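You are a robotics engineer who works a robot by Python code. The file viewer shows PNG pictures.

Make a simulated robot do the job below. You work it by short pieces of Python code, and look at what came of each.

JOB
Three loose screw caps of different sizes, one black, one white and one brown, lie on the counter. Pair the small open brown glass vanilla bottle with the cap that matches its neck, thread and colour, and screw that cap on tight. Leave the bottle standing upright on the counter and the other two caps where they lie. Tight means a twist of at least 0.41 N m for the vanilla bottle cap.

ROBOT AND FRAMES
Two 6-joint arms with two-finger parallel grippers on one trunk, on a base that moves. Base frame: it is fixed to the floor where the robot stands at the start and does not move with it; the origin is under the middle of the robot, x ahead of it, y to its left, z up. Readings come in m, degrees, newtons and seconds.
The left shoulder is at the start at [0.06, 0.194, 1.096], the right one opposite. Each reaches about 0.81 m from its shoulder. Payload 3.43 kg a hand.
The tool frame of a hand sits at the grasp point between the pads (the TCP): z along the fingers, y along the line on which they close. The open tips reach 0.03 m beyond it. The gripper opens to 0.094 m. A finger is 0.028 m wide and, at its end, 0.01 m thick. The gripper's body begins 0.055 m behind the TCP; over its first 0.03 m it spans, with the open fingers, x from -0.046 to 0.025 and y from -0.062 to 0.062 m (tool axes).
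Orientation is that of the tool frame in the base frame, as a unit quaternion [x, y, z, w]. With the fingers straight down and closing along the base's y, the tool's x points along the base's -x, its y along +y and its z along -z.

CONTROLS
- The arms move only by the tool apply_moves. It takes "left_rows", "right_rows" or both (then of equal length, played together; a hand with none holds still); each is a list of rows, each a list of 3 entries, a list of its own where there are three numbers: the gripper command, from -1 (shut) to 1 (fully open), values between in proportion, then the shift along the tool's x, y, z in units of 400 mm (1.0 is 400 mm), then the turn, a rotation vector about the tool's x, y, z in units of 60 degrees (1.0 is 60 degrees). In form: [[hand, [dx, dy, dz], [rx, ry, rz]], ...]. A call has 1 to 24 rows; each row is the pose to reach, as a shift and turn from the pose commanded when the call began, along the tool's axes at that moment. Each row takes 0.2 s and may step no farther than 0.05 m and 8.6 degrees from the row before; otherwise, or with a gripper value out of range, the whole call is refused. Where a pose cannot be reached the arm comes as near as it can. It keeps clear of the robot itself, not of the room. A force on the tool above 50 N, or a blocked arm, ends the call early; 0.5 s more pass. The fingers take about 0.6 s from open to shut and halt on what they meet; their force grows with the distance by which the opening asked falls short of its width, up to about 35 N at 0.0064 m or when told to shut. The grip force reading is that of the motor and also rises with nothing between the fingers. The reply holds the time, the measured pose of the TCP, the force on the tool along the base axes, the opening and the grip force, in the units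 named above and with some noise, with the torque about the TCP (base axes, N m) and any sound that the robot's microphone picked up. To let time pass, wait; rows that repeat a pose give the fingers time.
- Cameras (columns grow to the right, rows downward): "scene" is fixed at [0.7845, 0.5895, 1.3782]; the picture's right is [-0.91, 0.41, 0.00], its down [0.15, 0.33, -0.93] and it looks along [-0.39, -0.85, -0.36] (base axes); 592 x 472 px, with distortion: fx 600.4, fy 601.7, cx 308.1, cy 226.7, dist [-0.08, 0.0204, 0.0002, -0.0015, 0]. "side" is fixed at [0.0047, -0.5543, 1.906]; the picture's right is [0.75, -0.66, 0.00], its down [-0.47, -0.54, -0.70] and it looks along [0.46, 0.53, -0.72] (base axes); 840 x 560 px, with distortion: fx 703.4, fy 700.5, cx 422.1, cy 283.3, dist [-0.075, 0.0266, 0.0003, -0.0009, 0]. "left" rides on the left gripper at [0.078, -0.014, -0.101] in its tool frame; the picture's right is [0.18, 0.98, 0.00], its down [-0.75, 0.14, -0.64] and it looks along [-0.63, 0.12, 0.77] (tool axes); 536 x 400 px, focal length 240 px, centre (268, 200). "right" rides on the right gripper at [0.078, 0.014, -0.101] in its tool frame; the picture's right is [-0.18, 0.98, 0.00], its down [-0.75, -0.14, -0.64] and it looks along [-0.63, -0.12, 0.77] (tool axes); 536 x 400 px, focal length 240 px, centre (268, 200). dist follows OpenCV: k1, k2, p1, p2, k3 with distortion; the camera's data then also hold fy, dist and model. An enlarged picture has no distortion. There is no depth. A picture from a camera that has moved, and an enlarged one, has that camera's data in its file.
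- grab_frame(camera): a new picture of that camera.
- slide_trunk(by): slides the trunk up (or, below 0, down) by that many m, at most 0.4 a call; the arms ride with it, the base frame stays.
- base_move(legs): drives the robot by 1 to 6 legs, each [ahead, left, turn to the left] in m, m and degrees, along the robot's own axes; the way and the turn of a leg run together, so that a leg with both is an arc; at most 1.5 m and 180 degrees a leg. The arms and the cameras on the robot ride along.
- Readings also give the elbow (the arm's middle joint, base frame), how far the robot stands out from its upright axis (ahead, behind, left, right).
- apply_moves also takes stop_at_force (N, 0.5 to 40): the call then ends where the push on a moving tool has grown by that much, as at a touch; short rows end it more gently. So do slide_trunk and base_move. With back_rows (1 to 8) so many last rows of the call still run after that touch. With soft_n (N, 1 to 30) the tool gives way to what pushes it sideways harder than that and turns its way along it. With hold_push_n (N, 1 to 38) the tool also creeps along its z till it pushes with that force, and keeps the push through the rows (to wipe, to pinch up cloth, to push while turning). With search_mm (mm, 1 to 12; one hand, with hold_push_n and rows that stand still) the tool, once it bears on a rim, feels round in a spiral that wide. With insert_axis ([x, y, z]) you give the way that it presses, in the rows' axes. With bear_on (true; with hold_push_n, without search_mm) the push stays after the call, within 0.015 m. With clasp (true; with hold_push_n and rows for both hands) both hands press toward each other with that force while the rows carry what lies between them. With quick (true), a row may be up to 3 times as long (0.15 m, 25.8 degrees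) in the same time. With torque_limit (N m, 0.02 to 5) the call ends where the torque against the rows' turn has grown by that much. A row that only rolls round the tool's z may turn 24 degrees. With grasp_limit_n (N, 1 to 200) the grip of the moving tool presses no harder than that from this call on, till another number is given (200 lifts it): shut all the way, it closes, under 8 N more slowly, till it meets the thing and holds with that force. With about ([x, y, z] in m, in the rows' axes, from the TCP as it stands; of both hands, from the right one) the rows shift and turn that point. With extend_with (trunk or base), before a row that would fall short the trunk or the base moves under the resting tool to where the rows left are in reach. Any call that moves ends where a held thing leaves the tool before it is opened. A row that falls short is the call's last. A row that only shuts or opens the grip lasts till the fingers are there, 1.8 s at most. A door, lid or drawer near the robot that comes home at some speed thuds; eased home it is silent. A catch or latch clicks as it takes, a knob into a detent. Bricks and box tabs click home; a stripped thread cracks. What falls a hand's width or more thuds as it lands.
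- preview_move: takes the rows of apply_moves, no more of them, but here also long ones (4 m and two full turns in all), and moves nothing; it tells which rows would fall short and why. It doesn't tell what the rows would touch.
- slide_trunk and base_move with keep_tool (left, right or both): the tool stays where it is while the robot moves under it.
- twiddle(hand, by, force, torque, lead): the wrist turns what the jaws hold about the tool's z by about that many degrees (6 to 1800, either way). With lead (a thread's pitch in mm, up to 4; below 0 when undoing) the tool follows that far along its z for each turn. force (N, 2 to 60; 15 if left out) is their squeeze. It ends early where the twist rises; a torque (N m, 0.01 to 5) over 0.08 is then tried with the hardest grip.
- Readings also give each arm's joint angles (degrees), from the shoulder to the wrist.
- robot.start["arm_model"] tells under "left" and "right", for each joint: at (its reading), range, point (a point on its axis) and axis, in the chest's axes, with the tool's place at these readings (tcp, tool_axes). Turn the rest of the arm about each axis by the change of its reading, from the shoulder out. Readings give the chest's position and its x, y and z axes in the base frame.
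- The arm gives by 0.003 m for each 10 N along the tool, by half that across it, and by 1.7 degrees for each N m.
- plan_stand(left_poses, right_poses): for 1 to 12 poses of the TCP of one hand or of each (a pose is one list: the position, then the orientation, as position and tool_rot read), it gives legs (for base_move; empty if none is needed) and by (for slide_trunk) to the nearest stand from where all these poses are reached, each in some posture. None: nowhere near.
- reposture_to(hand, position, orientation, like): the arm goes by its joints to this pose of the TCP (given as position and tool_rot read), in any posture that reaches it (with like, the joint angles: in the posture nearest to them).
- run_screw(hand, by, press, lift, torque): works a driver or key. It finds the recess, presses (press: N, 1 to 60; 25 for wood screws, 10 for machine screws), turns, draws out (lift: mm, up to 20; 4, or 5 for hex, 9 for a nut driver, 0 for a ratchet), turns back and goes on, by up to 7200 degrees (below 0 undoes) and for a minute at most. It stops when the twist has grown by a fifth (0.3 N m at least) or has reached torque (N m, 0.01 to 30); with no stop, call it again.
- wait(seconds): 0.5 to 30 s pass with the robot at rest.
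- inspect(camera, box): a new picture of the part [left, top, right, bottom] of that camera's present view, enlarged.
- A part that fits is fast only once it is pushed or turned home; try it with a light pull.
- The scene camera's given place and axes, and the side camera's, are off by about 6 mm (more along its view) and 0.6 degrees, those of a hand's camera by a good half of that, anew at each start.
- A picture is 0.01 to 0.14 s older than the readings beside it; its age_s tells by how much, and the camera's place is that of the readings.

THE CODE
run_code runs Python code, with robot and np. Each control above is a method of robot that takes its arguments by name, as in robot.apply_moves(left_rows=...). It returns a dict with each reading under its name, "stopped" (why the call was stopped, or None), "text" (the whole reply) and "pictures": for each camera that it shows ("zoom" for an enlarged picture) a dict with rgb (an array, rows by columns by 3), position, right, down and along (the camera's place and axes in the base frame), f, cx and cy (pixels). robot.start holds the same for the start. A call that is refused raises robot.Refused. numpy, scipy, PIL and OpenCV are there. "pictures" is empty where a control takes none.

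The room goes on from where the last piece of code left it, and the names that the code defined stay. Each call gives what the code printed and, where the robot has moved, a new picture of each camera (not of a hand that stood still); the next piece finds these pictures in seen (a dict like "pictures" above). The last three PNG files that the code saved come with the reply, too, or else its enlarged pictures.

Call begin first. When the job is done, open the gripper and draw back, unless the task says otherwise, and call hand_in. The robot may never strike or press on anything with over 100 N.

Request:
begin()

```text
The code runs in /workdir/runs/start0.
time_s: 0.0
left_position: [0.336, 0.1048, 1.2261]
left_tool_rot: [0.0, 1.0, 0.001, 0.001]
left_force: [0.2, -0.6, 0.3]
left_moment: [0.01, 0.0, 0.02]
left_grip_width: 0.0938
left_finger_force: 0.0
left_joint angles: [-35.9, 4.3, 0.0, 99.2, -16.1, 88.6, 38.0]
left_elbow: [0.1076, 0.2676, 1.4024]
right_position: [0.3539, -0.2171, 1.2497]
right_tool_rot: [0.0, 1.0, 0.0, 0.0]
right_force: [-0.2, 0.7, 0.5]
right_moment: [-0.01, -0.01, -0.01]
right_grip_width: 0.094
right_finger_force: 0.0
right_joint angles: [-18.8, -1.2, 0.0, 92.9, -19.0, 94.7, 18.3]
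right_elbow: [0.0881, -0.2939, 1.3988]
trunk travel left (down, up): [-0.525, 0.065]
robot x, y, heading: [-0.0014, -0.0018, 0.1]
stands out: [0.4, 0.303, 0.355, 0.364]
chest position: [-0.0, 0.0003, 1.0959]
chest axes: [[1.0, 0.0, 0.0004], [0.0, 1.0, 0.0], [-0.0004, 0.0, 1.0]]
at 0 s; pictures: scene, right, left, side
```

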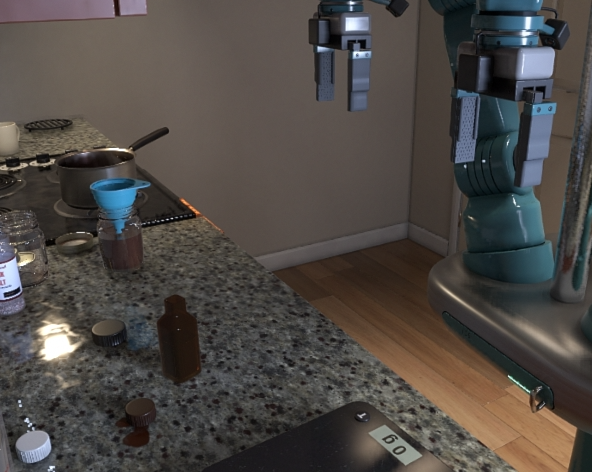

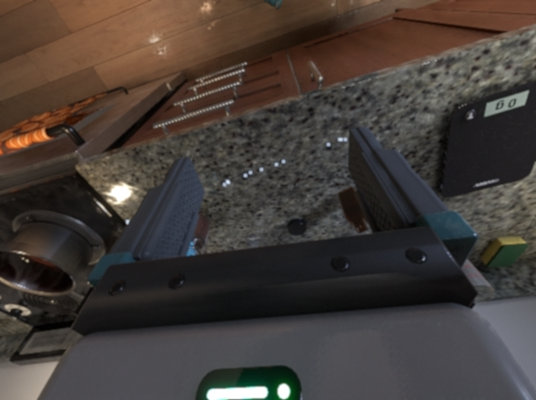

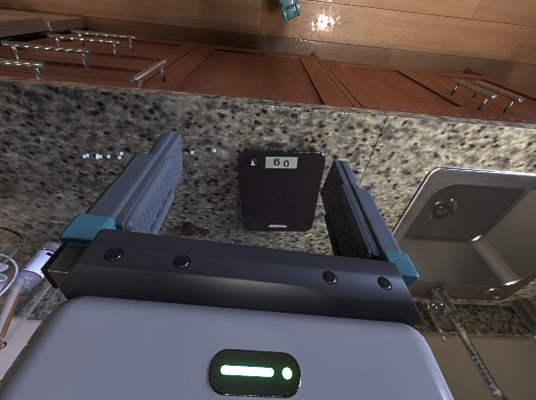

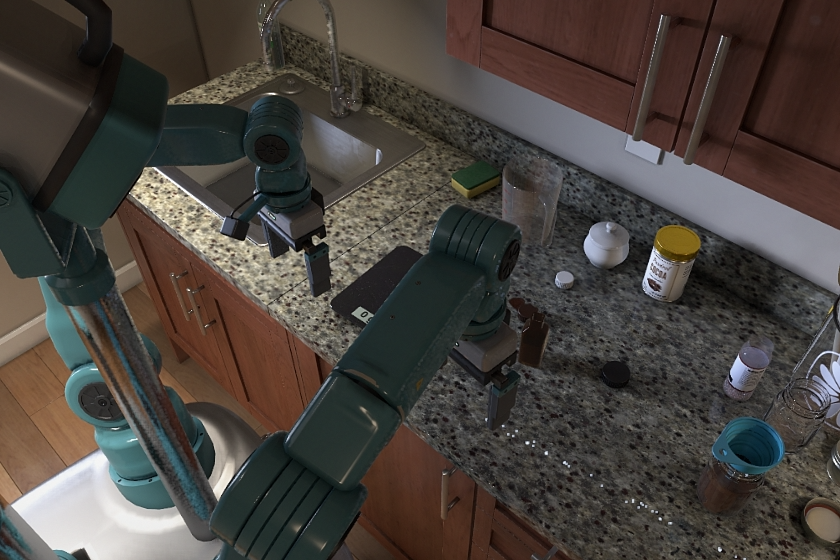

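```python
import numpy as np
from PIL import Image
print(robot.start.keys())
for k,v in robot.start['pictures'].items():
    print(k,{a:b for a,b in v.items() if a!='rgb'})
print(robot.start['arm_model'])
z1=robot.inspect(camera='scene',box=[0,280,240,472])
z2=robot.inspect(camera='side',box=[480,240,660,410])
z3=robot.inspect(camera='scene',box=[135,285,225,390])
print(z1['text'])
```

```text
dict_keys(['stopped', 'text', 'time_s', 'left_position', 'left_tool_rot', 'left_force', 'left_moment', 'left_grip_width', 'left_finger_force', 'left_joint angles', 'left_elbow', 'right_position', 'right_tool_rot', 'right_force', 'right_moment', 'right_grip_width', 'right_finger_force', 'right_joint angles', 'right_elbow', 'trunk travel left (down, up)', 'robot x, y, heading', 'stands out', 'chest position', 'chest axes', 'pictures', 'arm_model'])
scene {'position': array([0.7845, 0.5895, 1.3782]), 'right': array([-0.9098,  0.4149,  0.    ]), 'down': array([ 0.149 ,  0.3268, -0.9333]), 'along': array([-0.3873, -0.8491, -0.3592]), 'f': 600.4, 'cx': 308.1, 'cy': 226.7, 'fy': 601.7, 'dist': array([-0.08  ,  0.0204,  0.0002, -0.0015,  0.    ]), 'model': 'radial', 'age_s': 0.108}
right {'position': array([ 0.2754, -0.2035,  1.3518]), 'right': array([0.1845, 0.9829, 0.001 ]), 'down': array([ 0.7527, -0.142 ,  0.6428]), 'along': array([ 0.632 , -0.1179, -0.766 ]), 'f': 239.7, 'cx': 268.0, 'cy': 200.0, 'age_s': 0.029}
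left {'position': array([0.2581, 0.0883, 1.3272]), 'right': array([-1.828e-01,  9.832e-01, -7.000e-04]), 'down': array([0.7537, 0.1406, 0.6419]), 'along': array([ 0.6312,  0.1167, -0.7668]), 'f': 239.7, 'cx': 268.0, 'cy': 200.0, 'age_s': 0.037}
side {'position': array([ 0.0047, -0.5543,  1.906 ]), 'right': array([ 0.7528, -0.6582,  0.    ]), 'down': array([-0.4713, -0.5391, -0.698 ]), 'along': array([ 0.4595,  0.5255, -0.7161]), 'f': 703.4, 'cx': 422.1, 'cy': 283.3, 'fy': 700.5, 'dist': array([-0.075 ,  0.0266,  0.0003, -0.0009,  0.    ]), 'model': 'radial', 'age_s': 0.119}
{'left': {'at': [-35.87, 4.28, 0.0, 99.24, -16.13, 88.59, 37.97], 'range': [[-129.0, 129.0], [-84.0, 118.0], [0.0, 0.0], [2.0, 147.0], [-164.0, 164.0], [-115.0, 115.0], [-172.0, 172.0]], 'point': [[0.0603, 0.1408, -0.1468], [0.0604, 0.1943, 0.0], [0.0662, 0.2231, 0.091], [0.108, 0.2701, 0.3078], [0.1856, 0.2219, 0.3392], [0.3363, 0.1041, 0.3345], [0.3363, 0.1041, 0.2645]], 'axis': [[0.0003, 0.3429, 0.9394], [0.5859, 0.7612, -0.278], [0.0, 0.0, 0.0], [0.5859, 0.7612, -0.278], [-0.7879, 0.6154, 0.0245], [0.6156, 0.7881, -0.0004], [0.0001, 0.0004, 1.0]], 'slides': [False, False, False, False, False, False, False], 'tcp': [0.3363, 0.104, 0.1295], 'tool_axes': [[-1.0, 0.0003, 0.0001], [0.0003, 1.0, -0.0004], [-0.0001, -0.0004, -1.0]]}, 'right': {'at': [-18.83, -1.15, 0.0, 92.89, -18.99, 94.71, 18.35], 'range': [[-129.0, 129.0], [-84.0, 118.0], [0.0, 0.0], [2.0, 147.0], [-164.0, 164.0], [-115.0, 115.0], [-172.0, 172.0]], 'point': [[0.0603, -0.1408, -0.1468], [0.0604, -0.1944, 0.0], [0.0586, -0.2278, 0.0895], [0.0875, -0.2952, 0.303], [0.1737, -0.2787, 0.3434], [0.3548, -0.2187, 0.359], [0.3547, -0.2187, 0.289]], 'axis': [[-0.0003, 0.3429, -0.9394], [-0.3227, 0.8891, 0.3247], [0.0, 0.0, 0.0], [-0.3227, 0.8891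, 0.3247], [0.9461, 0.3135, 0.0819], [-0.3146, 0.9492, 0.0004], [-0.0004, 0.0003, -1.0]], 'slides': [False, False, False, False, False, False, False], 'tcp': [0.3547, -0.2186, 0.154], 'tool_axes': [[-1.0, 0.0003, 0.0004], [0.0003, 1.0, 0.0003], [-0.0004, 0.0003, -1.0]]}}
2.38 times; it has an f, cx and cy of its own
at 0 s; pictures: 002_zoom.png, 003_zoom.png, 004_zoom.png
```

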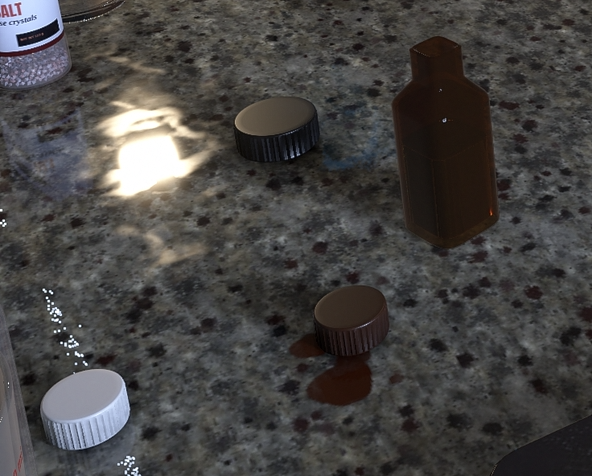

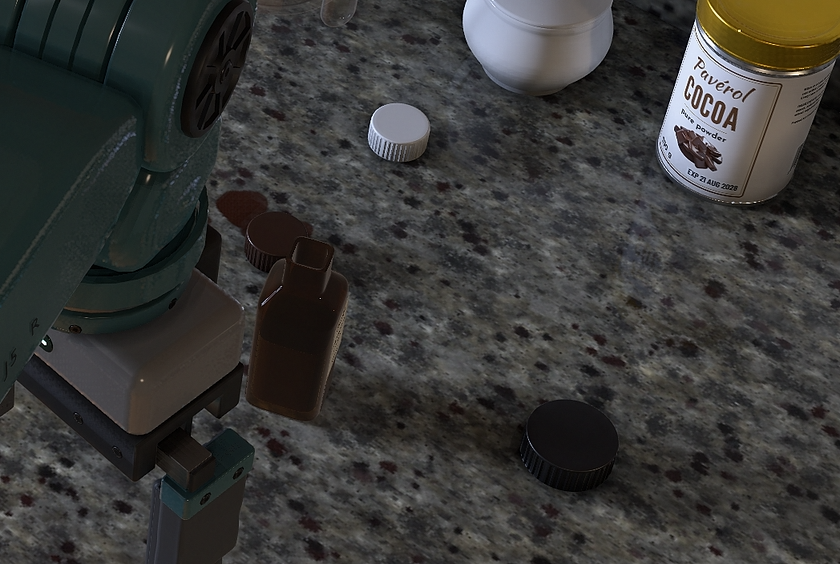

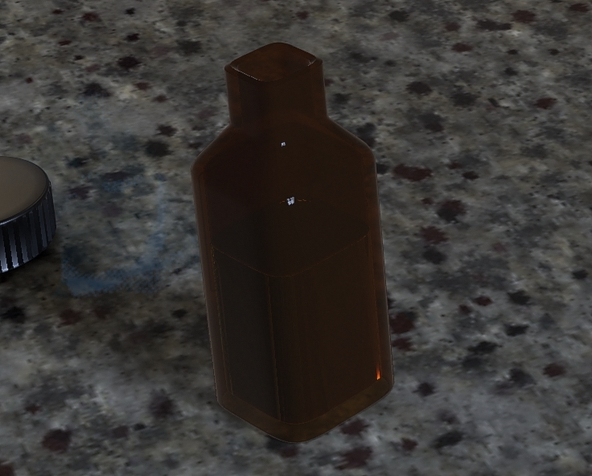

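```python
import cv2
from scipy.spatial.transform import Rotation as Rot
def ray(p,u,v):
    f=p['f']; fy=p.get('fy',f)
    x=(u-p['cx'])/f; y=(v-p['cy'])/fy
    if 'dist' in p and p['dist'] is not None:
        K=np.array([[f,0,p['cx']],[0,fy,p['cy']],[0,0,1.]])
        x,y=cv2.undistortPoints(np.array([[[u,v]]],float),K,np.array(p['dist'],float))[0,0]
    d=np.array(p['along'])+x*np.array(p['right'])+y*np.array(p['down'])
    return np.array(p['position'],float),d/np.linalg.norm(d)
def tri(rays):
    A=np.zeros((3,3));b=np.zeros(3)
    for o,d in rays:
        M=np.eye(3)-np.outer(d,d);A+=M;b+=M@o
    x=np.linalg.solve(A,b)
    return x,[float(np.linalg.norm((np.eye(3)-np.outer(d,d))@(x-o))) for o,d in rays]
def onz(p,u,v,z):
    o,d=ray(p,u,v);return o+d*(z-o[2])/d[2]
def proj(p,X):
    r=np.array(X)-np.array(p['position'])
    x=r@p['right']/(r@p['along']);y=r@p['down']/(r@p['along'])
    f=p['f']; fy=p.get('fy',f)
    if 'dist' in p and p['dist'] is not None:
        k1,k2,p1,p2,k3=p['dist'];r2=x*x+y*y
        s=1+k1*r2+k2*r2*r2+k3*r2**3
        x,y=x*s+2*p1*x*y+p2*(r2+2*x*x),y*s+p1*(r2+2*y*y)+2*p2*x*y
    return np.array([p['cx']+f*x,p['cy']+fy*y])
np.set_printoptions(precision=4,suppress=True)
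A=z1['pictures']['zoom'];B=z2['pictures']['zoom'];C=z3['pictures']['zoom']
print({a:b for a,b in A.items() if a!='rgb'})
for n,a,b in [('mouth',(435,46),(313,252)),('brown',(350,307),(278,235)),('white',(85,394),(399,124)),('black',(276,115),(571,436))]:
    print(n,tri([ray(A,*a),ray(B,*b)]))
```

```text
{'position': array([0.7845, 0.5895, 1.3782]), 'right': array([-0.9098,  0.4149,  0.    ]), 'down': array([ 0.149 ,  0.3268, -0.9333]), 'along': array([-0.3873, -0.8491, -0.3592]), 'f': 1426.3, 'cx': 753.8, 'cy': -125.0, 'age_s': 0.108}
mouth (array([ 0.6622, -0.0935,  1.0241]), [0.0037616374556478805, 0.0037616374556480744])
brown (array([ 0.7283, -0.0217,  0.9287]), [0.003900633763063846, 0.0039006337630640006])
white (array([ 0.848 , -0.009 ,  0.9289]), [0.003884096803331092, 0.0038840968033311387])
black (array([ 0.7375, -0.2221,  0.9316]), [0.003593508962667195, 0.003593508962667348])
at 0 s; pictures: none, as the robot has not moved
```

```python
S=robot.start['pictures']
for n,uv in [('edge1',(272,310)),('edge2',(450,455)),('edge3',(560,550)),('scale_a',(331,303)),('scale_b',(402,246)),('cocoa',(662,293)),('sugar',(606,260)),('jug',(528,240)),('salt',(738,392)),('funneljar',(722,500)),('jar',(790,440))]:
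    print(n,onz(S['side'],*uv,0.915))
for n,uv in [('edge1',(255,260)),('edge2',(470,460)),('scale',(360,402)),('bottle',(181,372))]:
    print(n,onz(S['scene'],*uv,0.915))
for n,uv in [('cab1',(447,55)),('cab2',(800,232))]:
    for z in (1.37,1.4,1.45): print(n,onz(S['side'],*uv,z))
print(B['f'])
def quat(z,y):
    z=np.array(z,float);z/=np.linalg.norm(z);y=np.array(y,float);y-=z*(y@z);y/=np.linalg.norm(y)
    return Rot.from_matrix(np.c_[np.cross(y,z),y,z]).as_quat()
print(robot.plan_stand(left_poses=[[0.728,-0.022,0.94,0,1,0,0],[0.662,-0.093,1.03,0,1,0,0]])['text'])
```

```text
edge1 [0.3788 0.3073 0.915 ]
edge2 [ 0.4216 -0.1452  0.915 ]
edge3 [ 0.4345 -0.3666  0.915 ]
scale_a [0.4743 0.248  0.915 ]
scale_b [0.6807 0.2821 0.915 ]
cocoa [ 0.977  -0.1565  0.915 ]
sugar [ 0.9678 -0.0244  0.915 ]
jug [0.8918 0.1226 0.915 ]
salt [ 0.8793 -0.3868  0.915 ]
funneljar [ 0.6804 -0.4815  0.915 ]
jar [ 0.8589 -0.4984  0.915 ]
edge1 [ 0.4479 -0.3887  0.915 ]
edge2 [0.4162 0.2038 0.915 ]
scale [0.4751 0.065  0.915 ]
bottle [ 0.6603 -0.0884  0.915 ]
cab1 [0.7109 0.1936 1.37  ]
cab1 [0.6714 0.1517 1.4   ]
cab1 [0.6055 0.0819 1.45  ]
cab2 [ 0.7382 -0.3893  1.37  ]
cab2 [ 0.6972 -0.3986  1.4   ]
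cab2 [ 0.6287 -0.414   1.45  ]
2300.5
legs: [[0.075, -0.225, 0.0], [0.0, 0.0, -60.0]]
by: 0.0
at 0 s; pictures: scene, side
```

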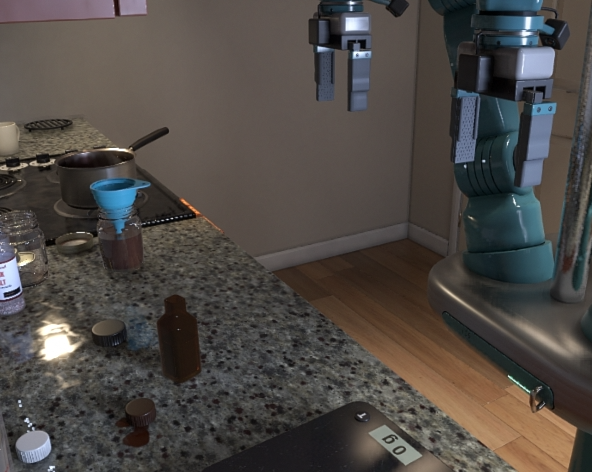

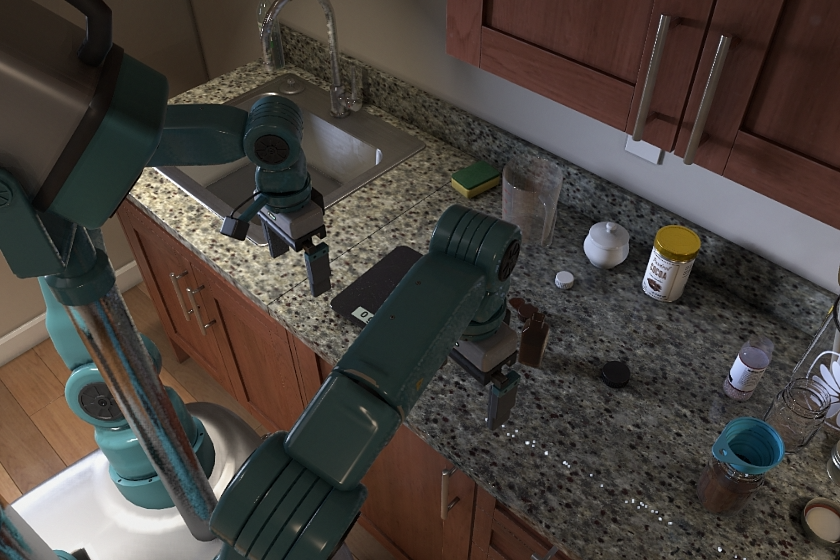

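```python
for uv in [(218,405),(290,442),(393,392)]: print('C',onz(C,*uv,0.915))
for uv in [(247,402),(316,421)]: print('B',onz(B,*uv,0.915))
for uv in [(225,66),(272,41),(323,59),(275,84)]: print('mouthC',onz(C,*uv,1.024))
for uv in [(294,238),(335,244),(328,268),(289,262)]: print('mouthB',onz(B,*uv,1.024))
for n,a,b in [('brown',(314,312),(387,302)),('white',(40,400),(128,388)),('black',(234,120),(317,110))]:
    print(n,np.linalg.norm(onz(A,*a,0.93)-onz(A,*b,0.93)))
z4=robot.inspect(camera='side',box=[495,280,575,375])
z5=robot.inspect(camera='scene',box=[100,385,180,455])
z6=robot.inspect(camera='side',box=[0,330,330,560])
```

```text
C [ 0.6839 -0.0922  0.915 ]
C [ 0.6689 -0.0657  0.915 ]
C [ 0.6357 -0.0773  0.915 ]
B [ 0.6405 -0.087   0.915 ]
B [ 0.659  -0.1204  0.915 ]
mouthC [ 0.6725 -0.0918  1.024 ]
mouthC [ 0.6572 -0.1014  1.024 ]
mouthC [ 0.6466 -0.0846  1.024 ]
mouthC [ 0.6622 -0.0756  1.024 ]
mouthB [ 0.6664 -0.0811  1.024 ]
mouthB [ 0.6791 -0.0977  1.024 ]
mouthB [ 0.6642 -0.1064  1.024 ]
mouthB [ 0.6523 -0.0906  1.024 ]
brown 0.034576290386184344
white 0.03700160184128889
black 0.04829352053480948
at 0 s; pictures: 007_zoom.png, 008_zoom.png, 009_zoom.png
```

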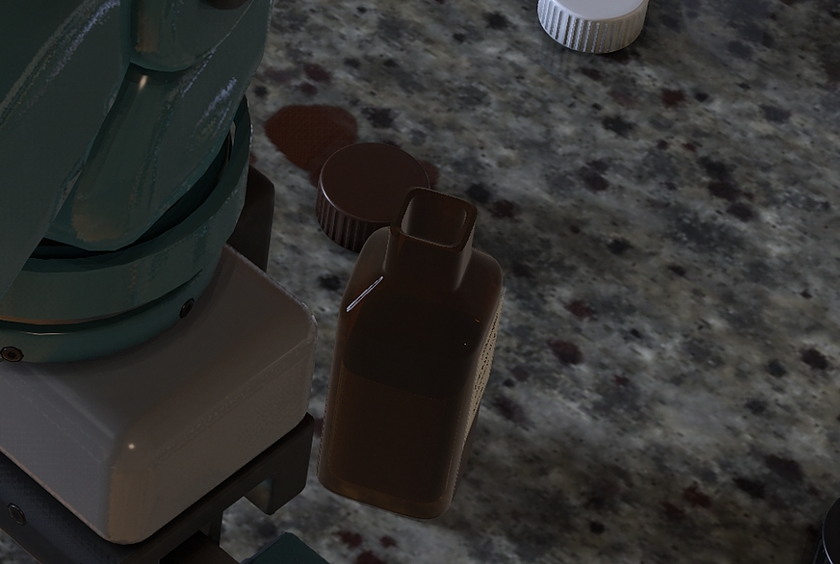

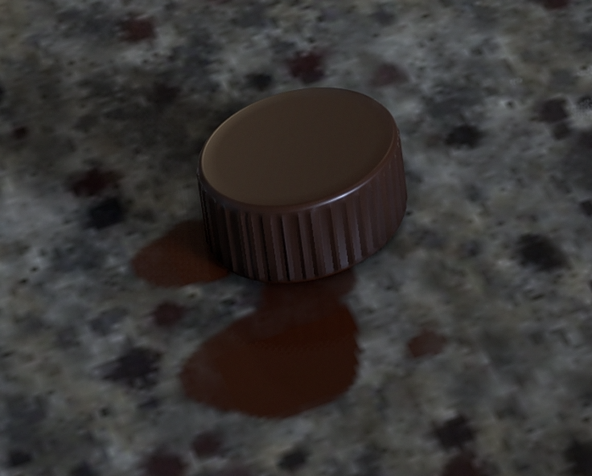

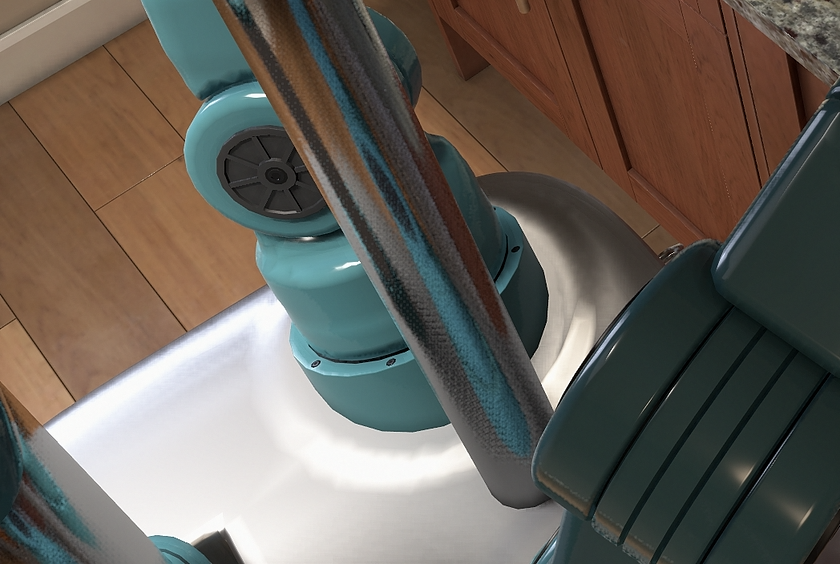

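```python
def sideq(head,pitch):
    h=np.radians(head);p=np.radians(pitch)
    z=np.array([np.cos(h)*np.cos(p),np.sin(h)*np.cos(p),-np.sin(p)])
    y=np.array([np.sin(h),-np.cos(h),0])
    return quat(z,y)
print(Rot.from_quat(sideq(30,15)).as_matrix())
def downq(yaw):
    return (Rot.from_euler('z',yaw,degrees=True)*Rot.from_quat([0,1,0,0])).as_quat()
bot=np.array([0.662,-0.093])
Lp=[[0.728,-0.022,0.947,*downq(0)],[0.662,-0.093,1.045,*downq(0)],[0.662,-0.093,1.09,*downq(0)]]
Rp=[[0.662,-0.093,0.965,*sideq(30,15)],[0.662-0.07,-0.093-0.04,0.985,*sideq(30,15)]]
print(robot.plan_stand(left_poses=Lp,right_poses=Rp)['text'])
print(robot.plan_stand(left_poses=Lp[1:],right_poses=Rp)['text'])
print(robot.plan_stand(left_poses=Lp[:1])['text'])
print(robot.plan_stand(right_poses=Lp[:1])['text'])
Rp2=[[0.662,-0.093,0.965,*sideq(-60,15)],[0.662-0.04,-0.093+0.07,0.985,*sideq(-60,15)]]
print(robot.plan_stand(right_poses=Lp,left_poses=Rp2)['text'])
print(robot.plan_stand(right_poses=Lp[1:],left_poses=Rp2)['text'])
for z in (0,0.1,0.2,0.3): print(onz(S['left'],290,20,z),onz(S['right'],272,5,z))
zz=robot.inspect(camera='left',box=[180,0,400,110])
```

```text
[[ 0.2241  0.5     0.8365]
 [ 0.1294 -0.866   0.483 ]
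 [ 0.9659  0.     -0.2588]]
legs: None
by: None
legs: [[0.075, -0.225, 0.0]]
by: 0.0
legs: [[0.075, -0.225, 0.0], [0.0, 0.0, -60.0]]
by: 0.0
legs: [[0.0, 0.0, 60.0]]
by: 0.0
legs: None
by: None
legs: [[0.075, -0.15, 0.0], [0.0, 0.0, 15.0]]
by: 0.0
[0.3096 0.196  0.    ] [ 0.2993 -0.1888  0.    ]
[0.3057 0.1879 0.1   ] [ 0.2975 -0.1899  0.1   ]
[0.3018 0.1798 0.2   ] [ 0.2957 -0.191   0.2   ]
[0.2979 0.1717 0.3   ] [ 0.294  -0.1921  0.3   ]
at 0 s; pictures: scene, side, 016_zoom.png
```

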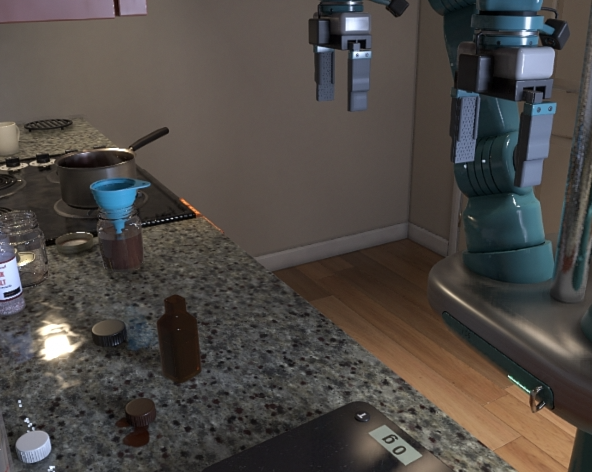

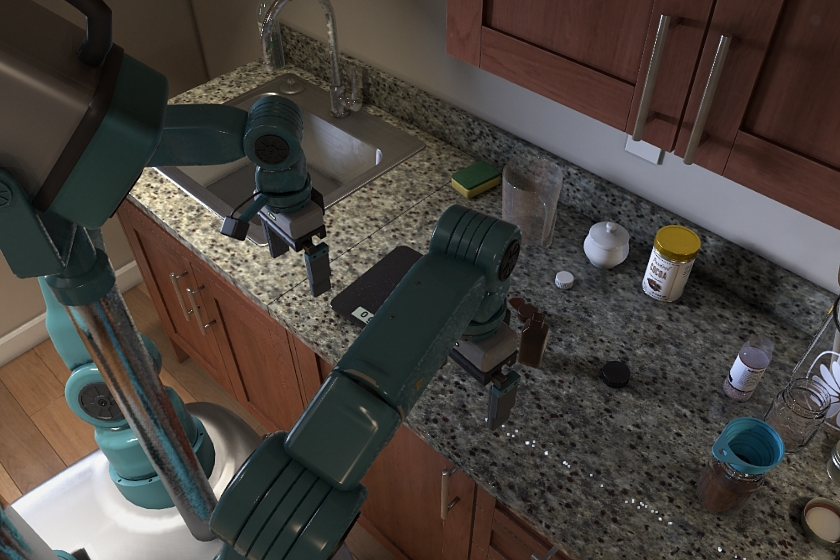

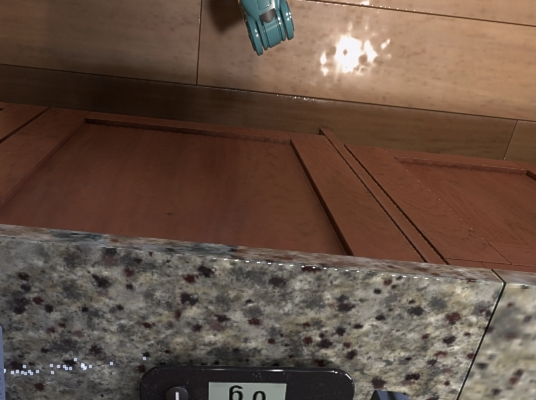

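```python
Z=zz['pictures']['zoom']
print('wheel tip',[onz(Z,258,54,z) for z in (0.05,0.1,0.2)])
print('kick',onz(Z,300,98,0),onz(Z,10,66,0),onz(Z,520,120,0))
print('door bottom',[onz(Z,322,130,z) for z in (0.1,0.12)],onz(Z,10,103,0.1))
print('counter edge',onz(Z,10,238,0.915),onz(Z,500,277,0.915))
AM=robot.start['arm_model']
def fk(hand,q):
    m=AM[hand];R=np.eye(3);t=np.zeros(3);pts=[]
    for i in range(7):
        ax=np.array(m['axis'][i]);p=np.array(m['point'][i])
        pts.append(R@p+t)
        if np.linalg.norm(ax)<.5: continue
        Ri=Rot.from_rotvec(ax/np.linalg.norm(ax)*np.radians(q[i]-m['at'][i])).as_matrix()
        t=t+R@(p-Ri@p);R=R@Ri
    return R@np.array(m['tcp'])+t,R@np.array(m['tool_axes']).T,pts
from scipy.optimize import least_squares
def ik(hand,pos,qt,stand,q0=None):
    bx,by,hd,cz=stand
    Rb=Rot.from_euler('z',hd,degrees=True).as_matrix()
    p=Rb.T@(np.array(pos)-[bx,by,cz]);Rt=Rb.T@Rot.from_quat(qt).as_matrix()
    idx=[0,1,3,4,5,6];m=AM[hand]
    lo=np.array([m['range'][i][0] for i in idx]);hi=np.array([m['range'][i][1] for i in idx])
    q0=np.array(m['at'] if q0 is None else q0)
    def f(x):
        q=np.zeros(7);q[idx]=x;a,b,_=fk(hand,q)
        return np.r_[(a-p)*1000,Rot.from_matrix(Rt.T@b).as_rotvec()*200]
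    s=least_squares(f,np.clip(q0[idx],lo+.1,hi-.1),bounds=(lo,hi))
    q=np.zeros(7);q[idx]=s.x
    pts=fk(hand,q)[2]
    return q.round(1),round(float(np.linalg.norm(s.fun)),2),Rb@pts[3]+[bx,by,cz]
for st in [(0.10,-0.2,0,1.096),(0.11,-0.2,-3,1.13),(0.11,-0.2,3,1.13)]:
    print(st)
    for P in Lp: print(' L',ik('left',P[:3],P[3:],st))
    for P in Rp:
        print(' R',ik('right',P[:3],P[3:],st))
        print(' R',ik('right',P[:3],P[3:],st,[0,40,0,90,0,0,0]))
```

```text
wheel tip [array([0.3179, 0.1764, 0.05  ]), array([0.3156, 0.173 , 0.1   ]), array([0.3109, 0.1661, 0.2   ])]
kick [0.3713 0.2739 0.    ] [ 0.4215 -0.2667  0.    ] [0.3277 0.7036 0.    ]
door bottom [array([0.4023, 0.3125, 0.1   ]), array([0.4   , 0.3088, 0.12  ])] [ 0.4636 -0.242   0.1   ]
counter edge [ 0.406  -0.0256  0.915 ] [0.3697 0.3141 0.915 ]
(0.1, -0.2, 0, 1.096)
 L (array([ -3.5,  61. ,   0. ,  51.8, -21.4,  69.8,  11.4]), 0.0, array([0.4556, 0.0199, 1.2184]))
 L (array([-15. ,  44.8,   0. ,  70.1, -20.4,  71.7,  22.6]), 0.0, array([0.4013, 0.0026, 1.3074]))
 L (array([-16.7,  43.4,   0. ,  63.8, -19.5,  79.3,  21.4]), 0.0, array([ 0.3947, -0.0005,  1.3147]))
 R (array([-19.5,  59.3,   0. , 110.8, 164. ,  55.4, -11.7]), 35.01, array([ 0.4355, -0.3484,  1.2539]))
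 R (array([-26.3,  59.6,   0. , 111.9,   3. , -57.5, 160.5]), 0.0, array([ 0.4226, -0.3173,  1.2634]))
 R (array([-17.9,  50.8,   0. , 130.7, 164. ,  67. , -15.1]), 35.88, array([ 0.4164, -0.3764,  1.2879]))
 R (array([-27. ,  51.1,   0. , 131.5,   3.4, -68.5, 161.2]), 0.0, array([ 0.4008, -0.3384,  1.3003]))
(0.11, -0.2, -3, 1.13)
 L (array([  0.8,  57.7,   0. ,  63.2, -23.1,  60.9,  13.9]), 0.0, array([0.4709, 0.0276, 1.2608]))
 L (array([-11.2,  41.8,   0. ,  80.7, -22.1,  63.4,  25.2]), 0.0, array([0.4157, 0.0085, 1.3471]))
 L (array([-13. ,  39.3,   0. ,  76.2, -20.8,  70.4,  24. ]), 0.0, array([0.4047, 0.008 , 1.3584]))
 R (array([-21.4,  66. ,   0. , 108.4, 164. ,  58.9, -12.5]), 33.39, array([ 0.4476, -0.341 ,  1.2601]))
 R (array([-28.1,  66.2,   0. , 109.5,   1.6, -60.6, 161.3]), 0.0, array([ 0.4346, -0.3095,  1.2702]))
 R (array([-19.7,  58.5,   0. , 128.5, 164. ,  71.7, -16.4]), 33.65, array([ 0.4351, -0.3665,  1.2917]))
 R (array([-19.7,  58.5,   0. , 128.5, 164. ,  71.7, -16.4]), 33.65, array([ 0.4351, -0.3665,  1.2917]))
(0.11, -0.2, 3, 1.13)
 L (array([ -5.4,  64.8,   0. ,  52.9, -22. ,  65.9,  12.1]), 0.0, array([0.4612, 0.0219, 1.2374]))
 L (array([-16.9,  47.8,   0. ,  73.2, -21. ,  66.5,  23.6]), 0.0, array([0.4086, 0.004 , 1.3324]))
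 L (array([-18.5,  45.6,   0. ,  68.4, -19.8,  73.5,  22.4]), 0.0, array([0.3994, 0.0025, 1.3433]))
 R (array([-15.3,  63. ,   0. , 113.4, 164. ,  62.9, -14.3]), 34.72, array([ 0.4674, -0.3405,  1.2635]))
 R (array([-22.6,  63.2,   0. , 114.4,   2. , -64.5, 160.5]), 0.0, array([ 0.4536, -0.3067,  1.2749]))
 R (array([-13.6,  56.5,   0. , 133. , 164. ,  76. , -18.3]), 34.26, array([ 0.4564, -0.364 ,  1.2908]))
 R (array([-23.1,  56.5,   0. , 133.7,   2.4, -77. , 161. ]), 0.0, array([ 0.4393, -0.3226,  1.3063]))
at 0 s; pictures: none, as the robot has not moved
```

```python
x,e=tri([ray(S['scene'],147,14),ray(S['side'],447,54)]);print(x,e)
for uv in [(447,54),(630,130),(840,236),(637,140),(688,163)]: print(uv,onz(S['side'],*uv,x[2]))
zz=robot.inspect(camera='side',box=[420,0,840,280])
zz2=robot.inspect(camera='scene',box=[0,0,200,160])
```

```text
[0.7142 0.197  1.3693] [4.831362853657924e-05, 4.8313628536545825e-05]
(447, 54) [0.7141 0.1969 1.3693]
(630, 130) [ 0.7583 -0.1262  1.3693]
(840, 236) [ 0.7695 -0.4246  1.3693]
(637, 140) [ 0.7458 -0.1472  1.3693]
(688, 163) [ 0.7539 -0.223   1.3693]
at 0 s; pictures: 018_zoom.png, 019_zoom.png
```

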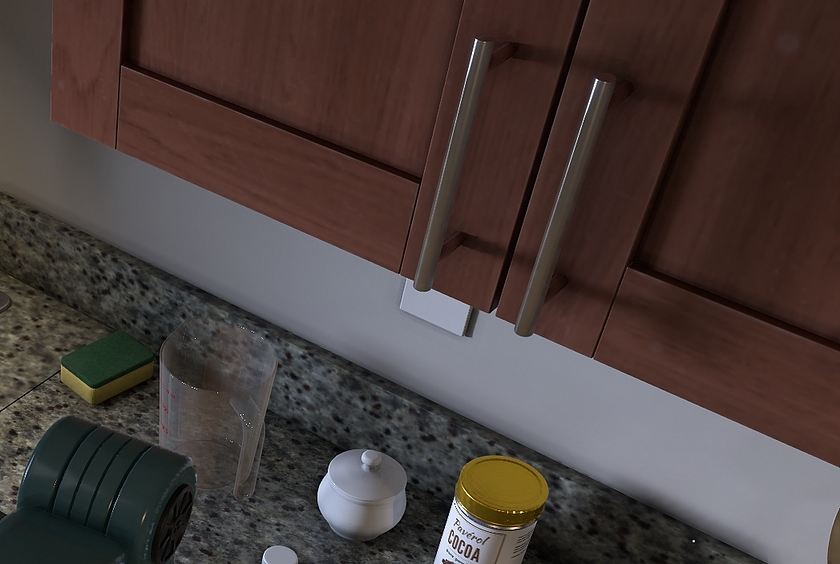

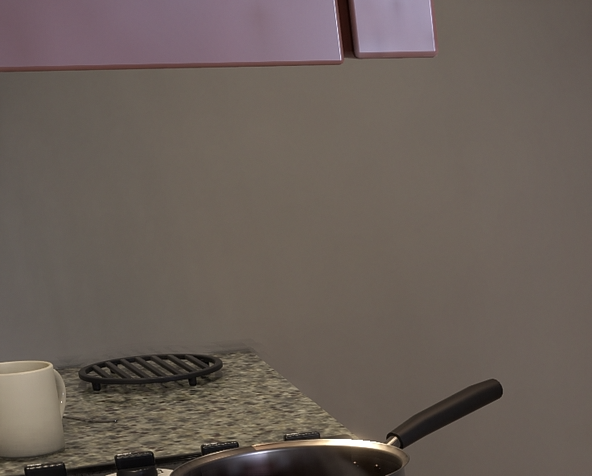

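```python
r=robot.base_move(legs=[[0,-0.24,0],[0.09,0,0]])
print(r['text'])
```

```text
time_s: 5.7
left_position: [0.4258, -0.1372, 1.2266]
left_tool_rot: [0.001, 1.0, 0.001, 0.001]
left_force: [-0.3, -0.1, 0.6]
left_moment: [-0.01, -0.01, -0.04]
left_grip_width: 0.0938
left_finger_force: 0.1
left_joint angles: [-35.9, 4.3, 0.0, 99.3, -16.1, 88.5, 38.0]
left_elbow: [0.1981, 0.0294, 1.4043]
right_position: [0.4446, -0.4589, 1.2492]
right_tool_rot: [0.001, 1.0, 0.0, 0.0]
right_force: [0.3, -0.8, -0.6]
right_moment: [0.01, 0.0, -0.02]
right_grip_width: 0.094
right_finger_force: 0.1
right_joint angles: [-18.8, -1.1, 0.0, 92.8, -19.0, 94.7, 18.3]
right_elbow: [0.1744, -0.5359, 1.3988]
trunk travel left (down, up): [-0.525, 0.065]
robot x, y, heading: [0.0888, -0.2403, -0.1]
stands out: [0.4, 0.309, 0.356, 0.365]
chest position: [0.0909, -0.2409, 1.0954]
chest axes: [[1.0, -0.0009, 0.0002], [0.0009, 1.0, 0.0004], [-0.0002, -0.0004, 1.0]]
at 6 s; pictures: scene, right, left, side
```

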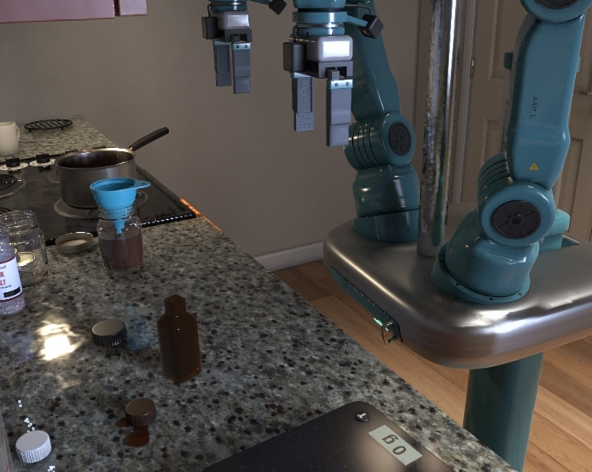

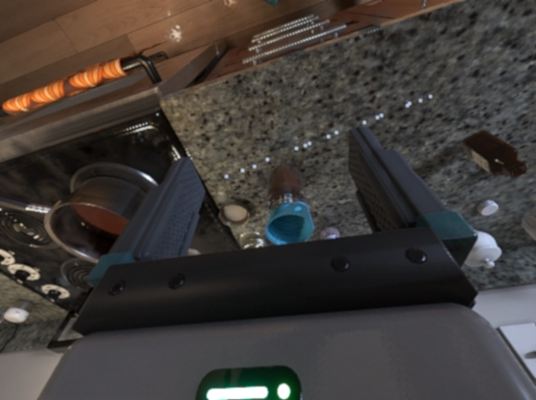

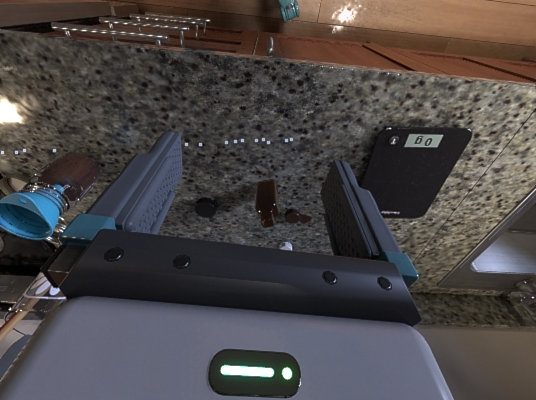

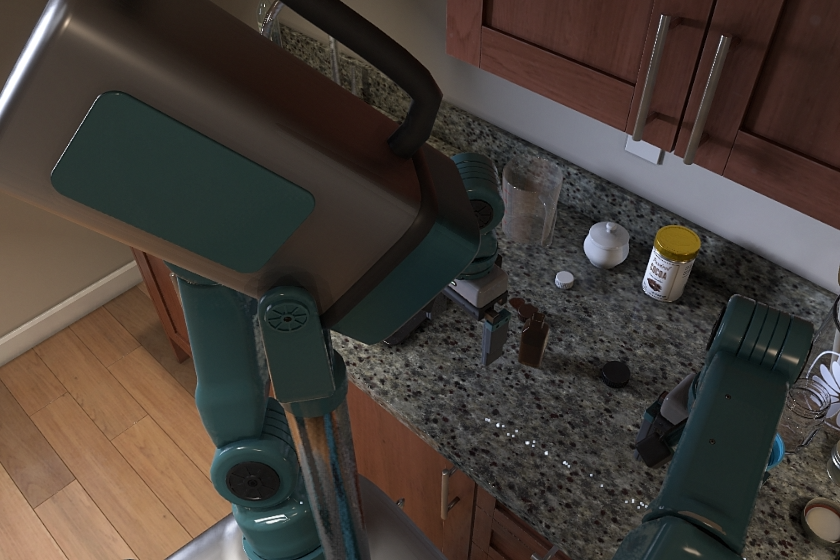

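```python
last=r
GR={'left':1.0,'right':1.0}
def pose(hand,r=None):
    r=r or last
    return np.array(r[hand+'_position']),Rot.from_quat(r[hand+'_tool_rot'])
def mkrows(hand,pos,qt=None,g=None,step=0.03,astep=7.5,hold=0):
    p0,R0=pose(hand)
    R1=R0 if qt is None else Rot.from_quat(qt)
    d=R0.inv().apply(np.array(pos)-p0);rv=(R0.inv()*R1).as_rotvec(degrees=True)
    n=int(max(1,np.ceil(np.linalg.norm(d)/step),np.ceil(np.linalg.norm(rv)/astep)))
    g=GR[hand] if g is None else g
    rows=[[g,list(map(float,d*(i/n)/0.4)),list(map(float,rv*(i/n)/60))] for i in range(1,n+1)]
    return rows+[rows[-1]]*hold
def brief(r,hands=('left','right')):
    print('t',r.get('time_s'),'stopped:',r['stopped'])
    for h in hands:
        if h+'_position' in r:
            p,R=pose(h,r)
            print(' ',h,p,'z',R.as_matrix()[:,2].round(3),'yaw_y %.1f'%(np.degrees(np.arctan2(R.as_matrix()[1,1],R.as_matrix()[0,1]))-90),'F',r[h+'_force'],'M',r[h+'_moment'],'w',r[h+'_grip_width'],'gf',r[h+'_finger_force'],'q',r[h+'_joint angles'])
def mv(hand,pos,qt=None,g=None,step=0.03,astep=7.5,hold=0,quiet=False,**kw):
    global last
    rows=mkrows(hand,pos,qt,g,step,astep,hold)
    assert len(rows)<=24,len(rows)
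    r=robot.apply_moves(**{hand+'_rows':rows},**kw)
    if g is not None: GR[hand]=g
    last={**last,**r}
    if not quiet: brief(r,(hand,))
    return r
views=[]
views.append(seen['left'])
print(robot.preview_move(left_rows=mkrows('left',[0.58,-0.06,1.09],downq(0)))['text'])
r=mv('left',[0.58,-0.06,1.09],downq(0))
print(r['text'])
```

```text
every row is in reach
t 7.8 stopped: None
  left [ 0.5803 -0.0596  1.0894] z [ 0.     0.002 -1.   ] yaw_y -0.1 F [0.8, 0.5, -0.1] M [-0.01, 0.02, 0.03] w 0.0938 gf 0.0 q [-10.5, 25.5, 0.0, 90.2, -21.0, 69.5, 18.8]
time_s: 7.8
left_position: [0.5803, -0.0596, 1.0894]
left_tool_rot: [0.001, 1.0, 0.001, 0.0]
left_force: [0.8, 0.5, -0.1]
left_moment: [-0.01, 0.02, 0.03]
left_grip_width: 0.0938
left_finger_force: 0.0
left_joint angles: [-10.5, 25.5, 0.0, 90.2, -21.0, 69.5, 18.8]
left_elbow: [0.3164, 0.0187, 1.361]
right_position: [0.4441, -0.4587, 1.2494]
right_tool_rot: [0.001, 1.0, 0.0, 0.0]
right_force: [-0.4, -0.2, 0.0]
right_moment: [0.0, -0.03, 0.01]
right_grip_width: 0.094
right_finger_force: 0.0
right_joint angles: [-18.8, -1.1, 0.0, 92.8, -19.0, 94.7, 18.3]
right_elbow: [0.1744, -0.5359, 1.3988]
left joints allow a turn about the tool's z of: [190.0, -150.0]
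trunk travel left (down, up): [-0.525, 0.065]
robot x, y, heading: [0.0887, -0.2403, -0.1]
stands out: [0.536, 0.309, 0.356, 0.364]
chest position: [0.0906, -0.2406, 1.0954]
chest axes: [[1.0, -0.0009, 0.0005], [0.0009, 1.0, 0.0002], [-0.0005, -0.0002, 1.0]]
at 8 s; pictures: scene, left, side
```

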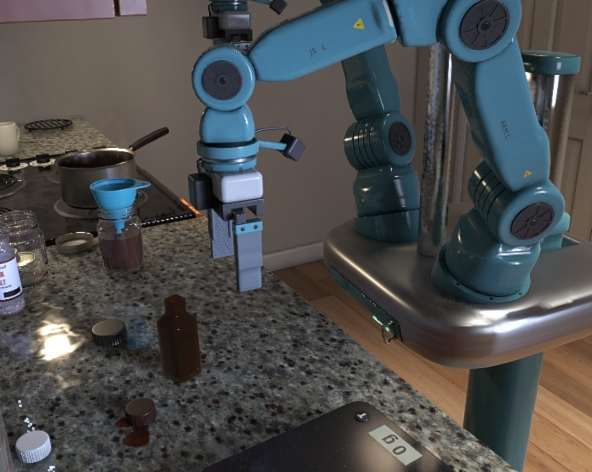

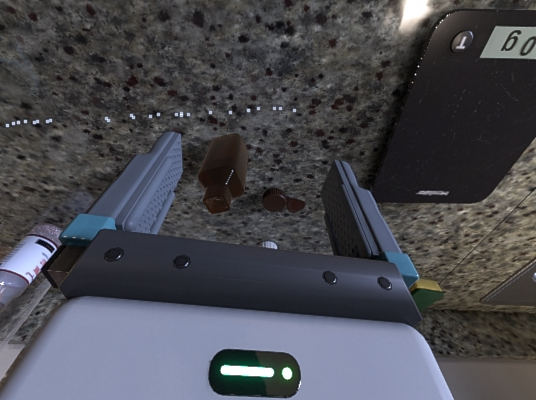

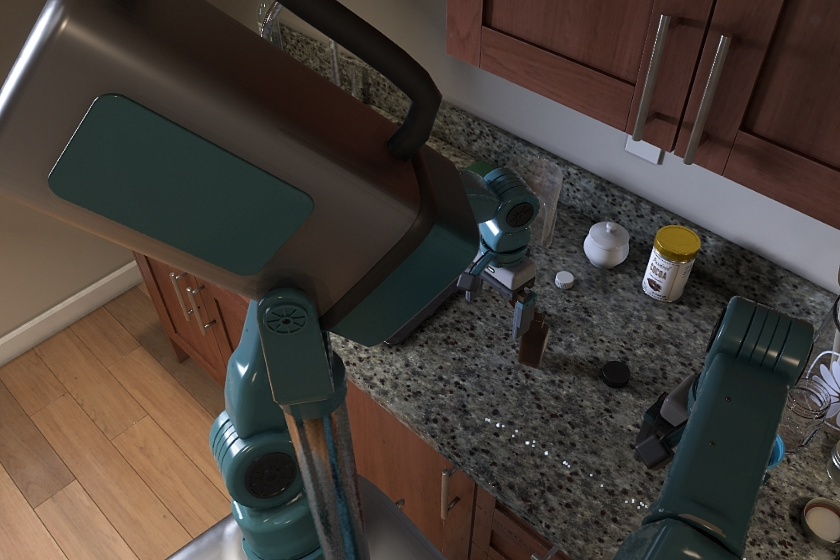

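```python
def zoomat(cam,X,half=40,ref=None):
    p=ref or robot.grab_frame(camera=cam)['pictures'][cam]
    u,v=proj(p,X);H,W=p['rgb'].shape[:2]
    hw=half*W/H
    u=np.clip(u,hw,W-hw);v=np.clip(v,half,H-half)
    z=robot.inspect(camera=cam,box=[int(u-hw),int(v-half),int(u+hw),int(v+half)])['pictures']['zoom']
    return z
def save(name,imgs,gain=1.0,gamma=1.0):
    arr=[np.asarray(i['rgb'] if isinstance(i,dict) else i) for i in imgs]
    h=max(a.shape[0] for a in arr)
    arr=[np.pad(a,((0,h-a.shape[0]),(0,0),(0,0))) for a in arr]
    a=np.hstack(arr).astype(float)/255
    a=np.clip(a*gain,0,1)**gamma
    Image.fromarray((a*255).astype(np.uint8)).save(name)
mouth=np.array([0.662,-0.092,1.024])
MV={}
for yaw in (0,90,-90):
    mv('left',[0.662,-0.092,1.075],downq(yaw),astep=8,hold=0) if yaw!=-90 else (mv('left',[0.662,-0.092,1.075],downq(0),astep=8,quiet=True),mv('left',[0.662,-0.092,1.075],downq(-90),astep=8))
    MV[yaw]=zoomat('left',mouth,half=34)
    print(yaw,proj(MV[yaw],mouth),MV[yaw]['f'],MV[yaw]['rgb'].shape)
    save(f'm{yaw}.png',[MV[yaw]],gamma=0.6)
```

```text
t 8.9 stopped: None
  left [ 0.6614 -0.092   1.0726] z [ 0.     0.002 -1.   ] yaw_y -0.1 F [-0.5, 0.0, -0.8] M [-0.01, 0.01, 0.01] w 0.0938 gf 0.1 q [-11.6, 43.2, 0.0, 64.6, -20.1, 77.4, 16.9]
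0 [270.2903 203.5311] 1409.8 (400, 536, 3)
t 11.7 stopped: None
  left [ 0.6624 -0.0925  1.0749] z [ 0.003 -0.003 -1.   ] yaw_y -269.5 F [-0.2, -0.3, 0.5] M [-0.01, 0.0, 0.0] w 0.0938 gf 0.1 q [-11.7, 43.1, 0.0, 64.2, -19.9, 77.4, 107.4]
90 [269.7327 202.0761] 1409.8 (400, 536, 3)
t 17.2 stopped: None
  left [ 0.6625 -0.0924  1.0745] z [-0.001  0.001 -1.   ] yaw_y -90.2 F [-1.3, 0.8, 0.0] M [-0.01, 0.01, -0.01] w 0.0938 gf 0.0 q [-11.7, 43.5, 0.0, 63.9, -20.1, 77.7, -73.2]
-90 [271.4421 202.9337] 1409.8 (400, 536, 3)
at 17 s; pictures: scene, left, side, m0.png, m90.png, m-90.png
```

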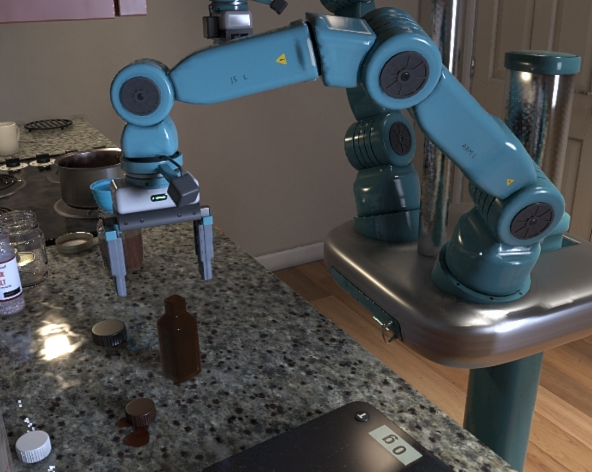

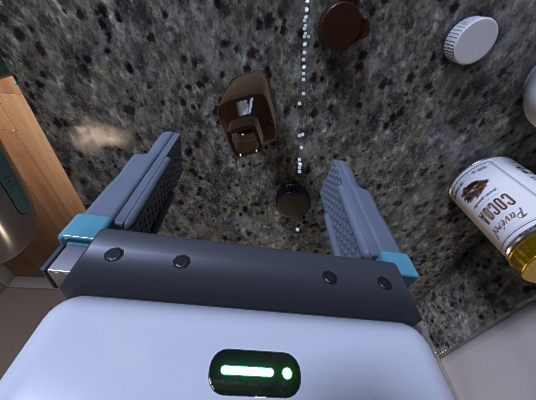

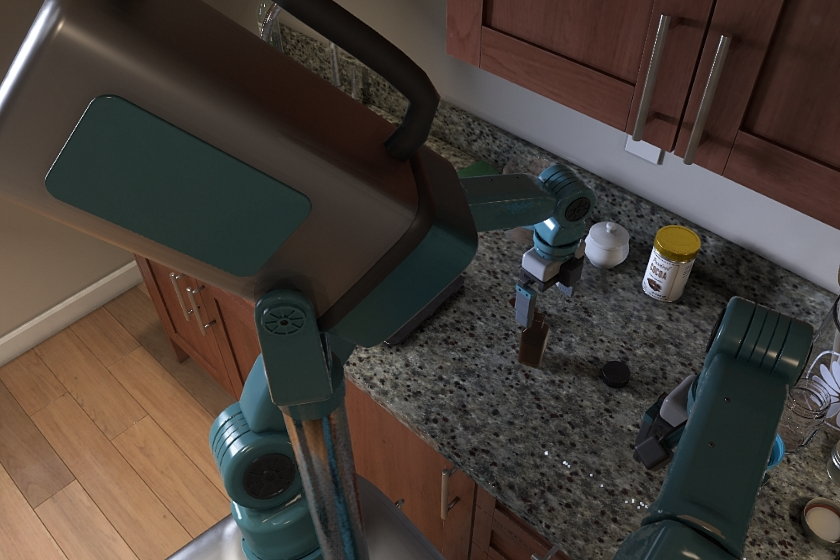

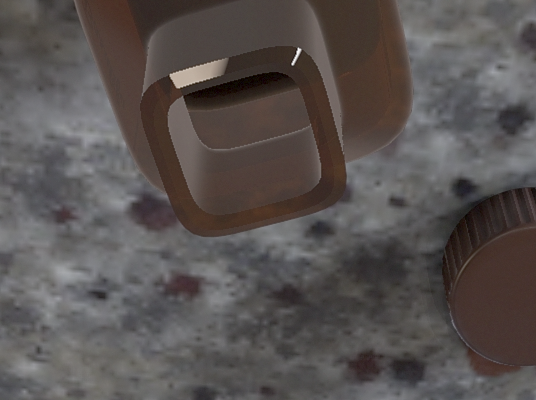

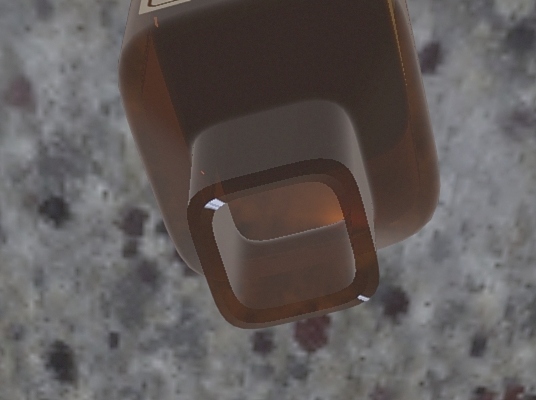

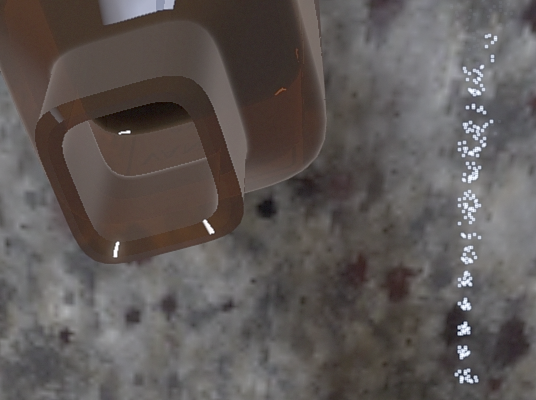

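```python
mc={0:(244,143),90:(284,245),-90:(141,171)}
print(tri([ray(MV[k],*v) for k,v in mc.items()]))
for z in (1.018,1.024):
    for k,v in mc.items(): print(z,k,onz(MV[k],*v,z))
for uv in [(142,110),(178,222),(340,140),(240,55),(280,222)]: print(onz(MV[0],*uv,1.024))
cap=np.array([0.728,-0.022,0.929])
CV={}
mv('left',[0.725,-0.02,1.075],downq(-90))
CV[-90]=zoomat('left',cap,half=34)
mv('left',[0.725,-0.02,1.075],downq(0),astep=8)
CV[0]=zoomat('left',cap,half=34)
mv('left',[0.725,-0.02,1.075],downq(90),astep=8)
CV[90]=zoomat('left',cap,half=34)
for k in CV: save(f'c{k}.png',[CV[k]],gamma=0.6)
```

```text
(array([ 0.6532, -0.0917,  1.0266]), [0.004962078869628902, 0.007114247873177057, 0.007184909633532661])
1.018 0 [ 0.6578 -0.096   1.018 ]
1.018 90 [ 0.6585 -0.0834  1.018 ]
1.018 -90 [ 0.6462 -0.0937  1.018 ]
1.024 0 [ 0.655  -0.0964  1.024 ]
1.024 90 [ 0.6592 -0.0867  1.024 ]
1.024 -90 [ 0.6463 -0.0907  1.024 ]
[ 0.6531 -0.1085  1.024 ]
[ 0.6664 -0.1024  1.024 ]
[ 0.6526 -0.0857  1.024 ]
[ 0.6448 -0.0987  1.024 ]
[ 0.6642 -0.0904  1.024 ]
t 18.6 stopped: None
  left [ 0.7249 -0.0204  1.0748] z [-0.004 -0.001 -1.   ] yaw_y -89.9 F [0.8, -0.5, 0.7] M [-0.01, -0.03, -0.01] w 0.0938 gf 0.0 q [-3.7, 66.0, 0.0, 14.2, -20.4, 100.7, -89.8]
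t 21.8 stopped: None
  left [ 0.7251 -0.0199  1.0747] z [ 0.     0.002 -1.   ] yaw_y -0.1 F [-0.4, 0.5, -1.2] M [0.01, 0.02, 0.01] w 0.0938 gf 0.1 q [-3.7, 63.6, 0.0, 19.2, -20.2, 98.0, 1.0]
t 24.9 stopped: None
  left [ 0.7246 -0.02    1.0746] z [ 0.004  0.001 -1.   ] yaw_y -269.8 F [0.3, -0.2, -0.6] M [-0.03, -0.04, -0.01] w 0.0938 gf 0.1 q [-3.7, 61.9, 0.0, 22.8, -20.2, 96.0, 91.9]
at 25 s; pictures: scene, left, side, c-90.png, c0.png, c90.png
```

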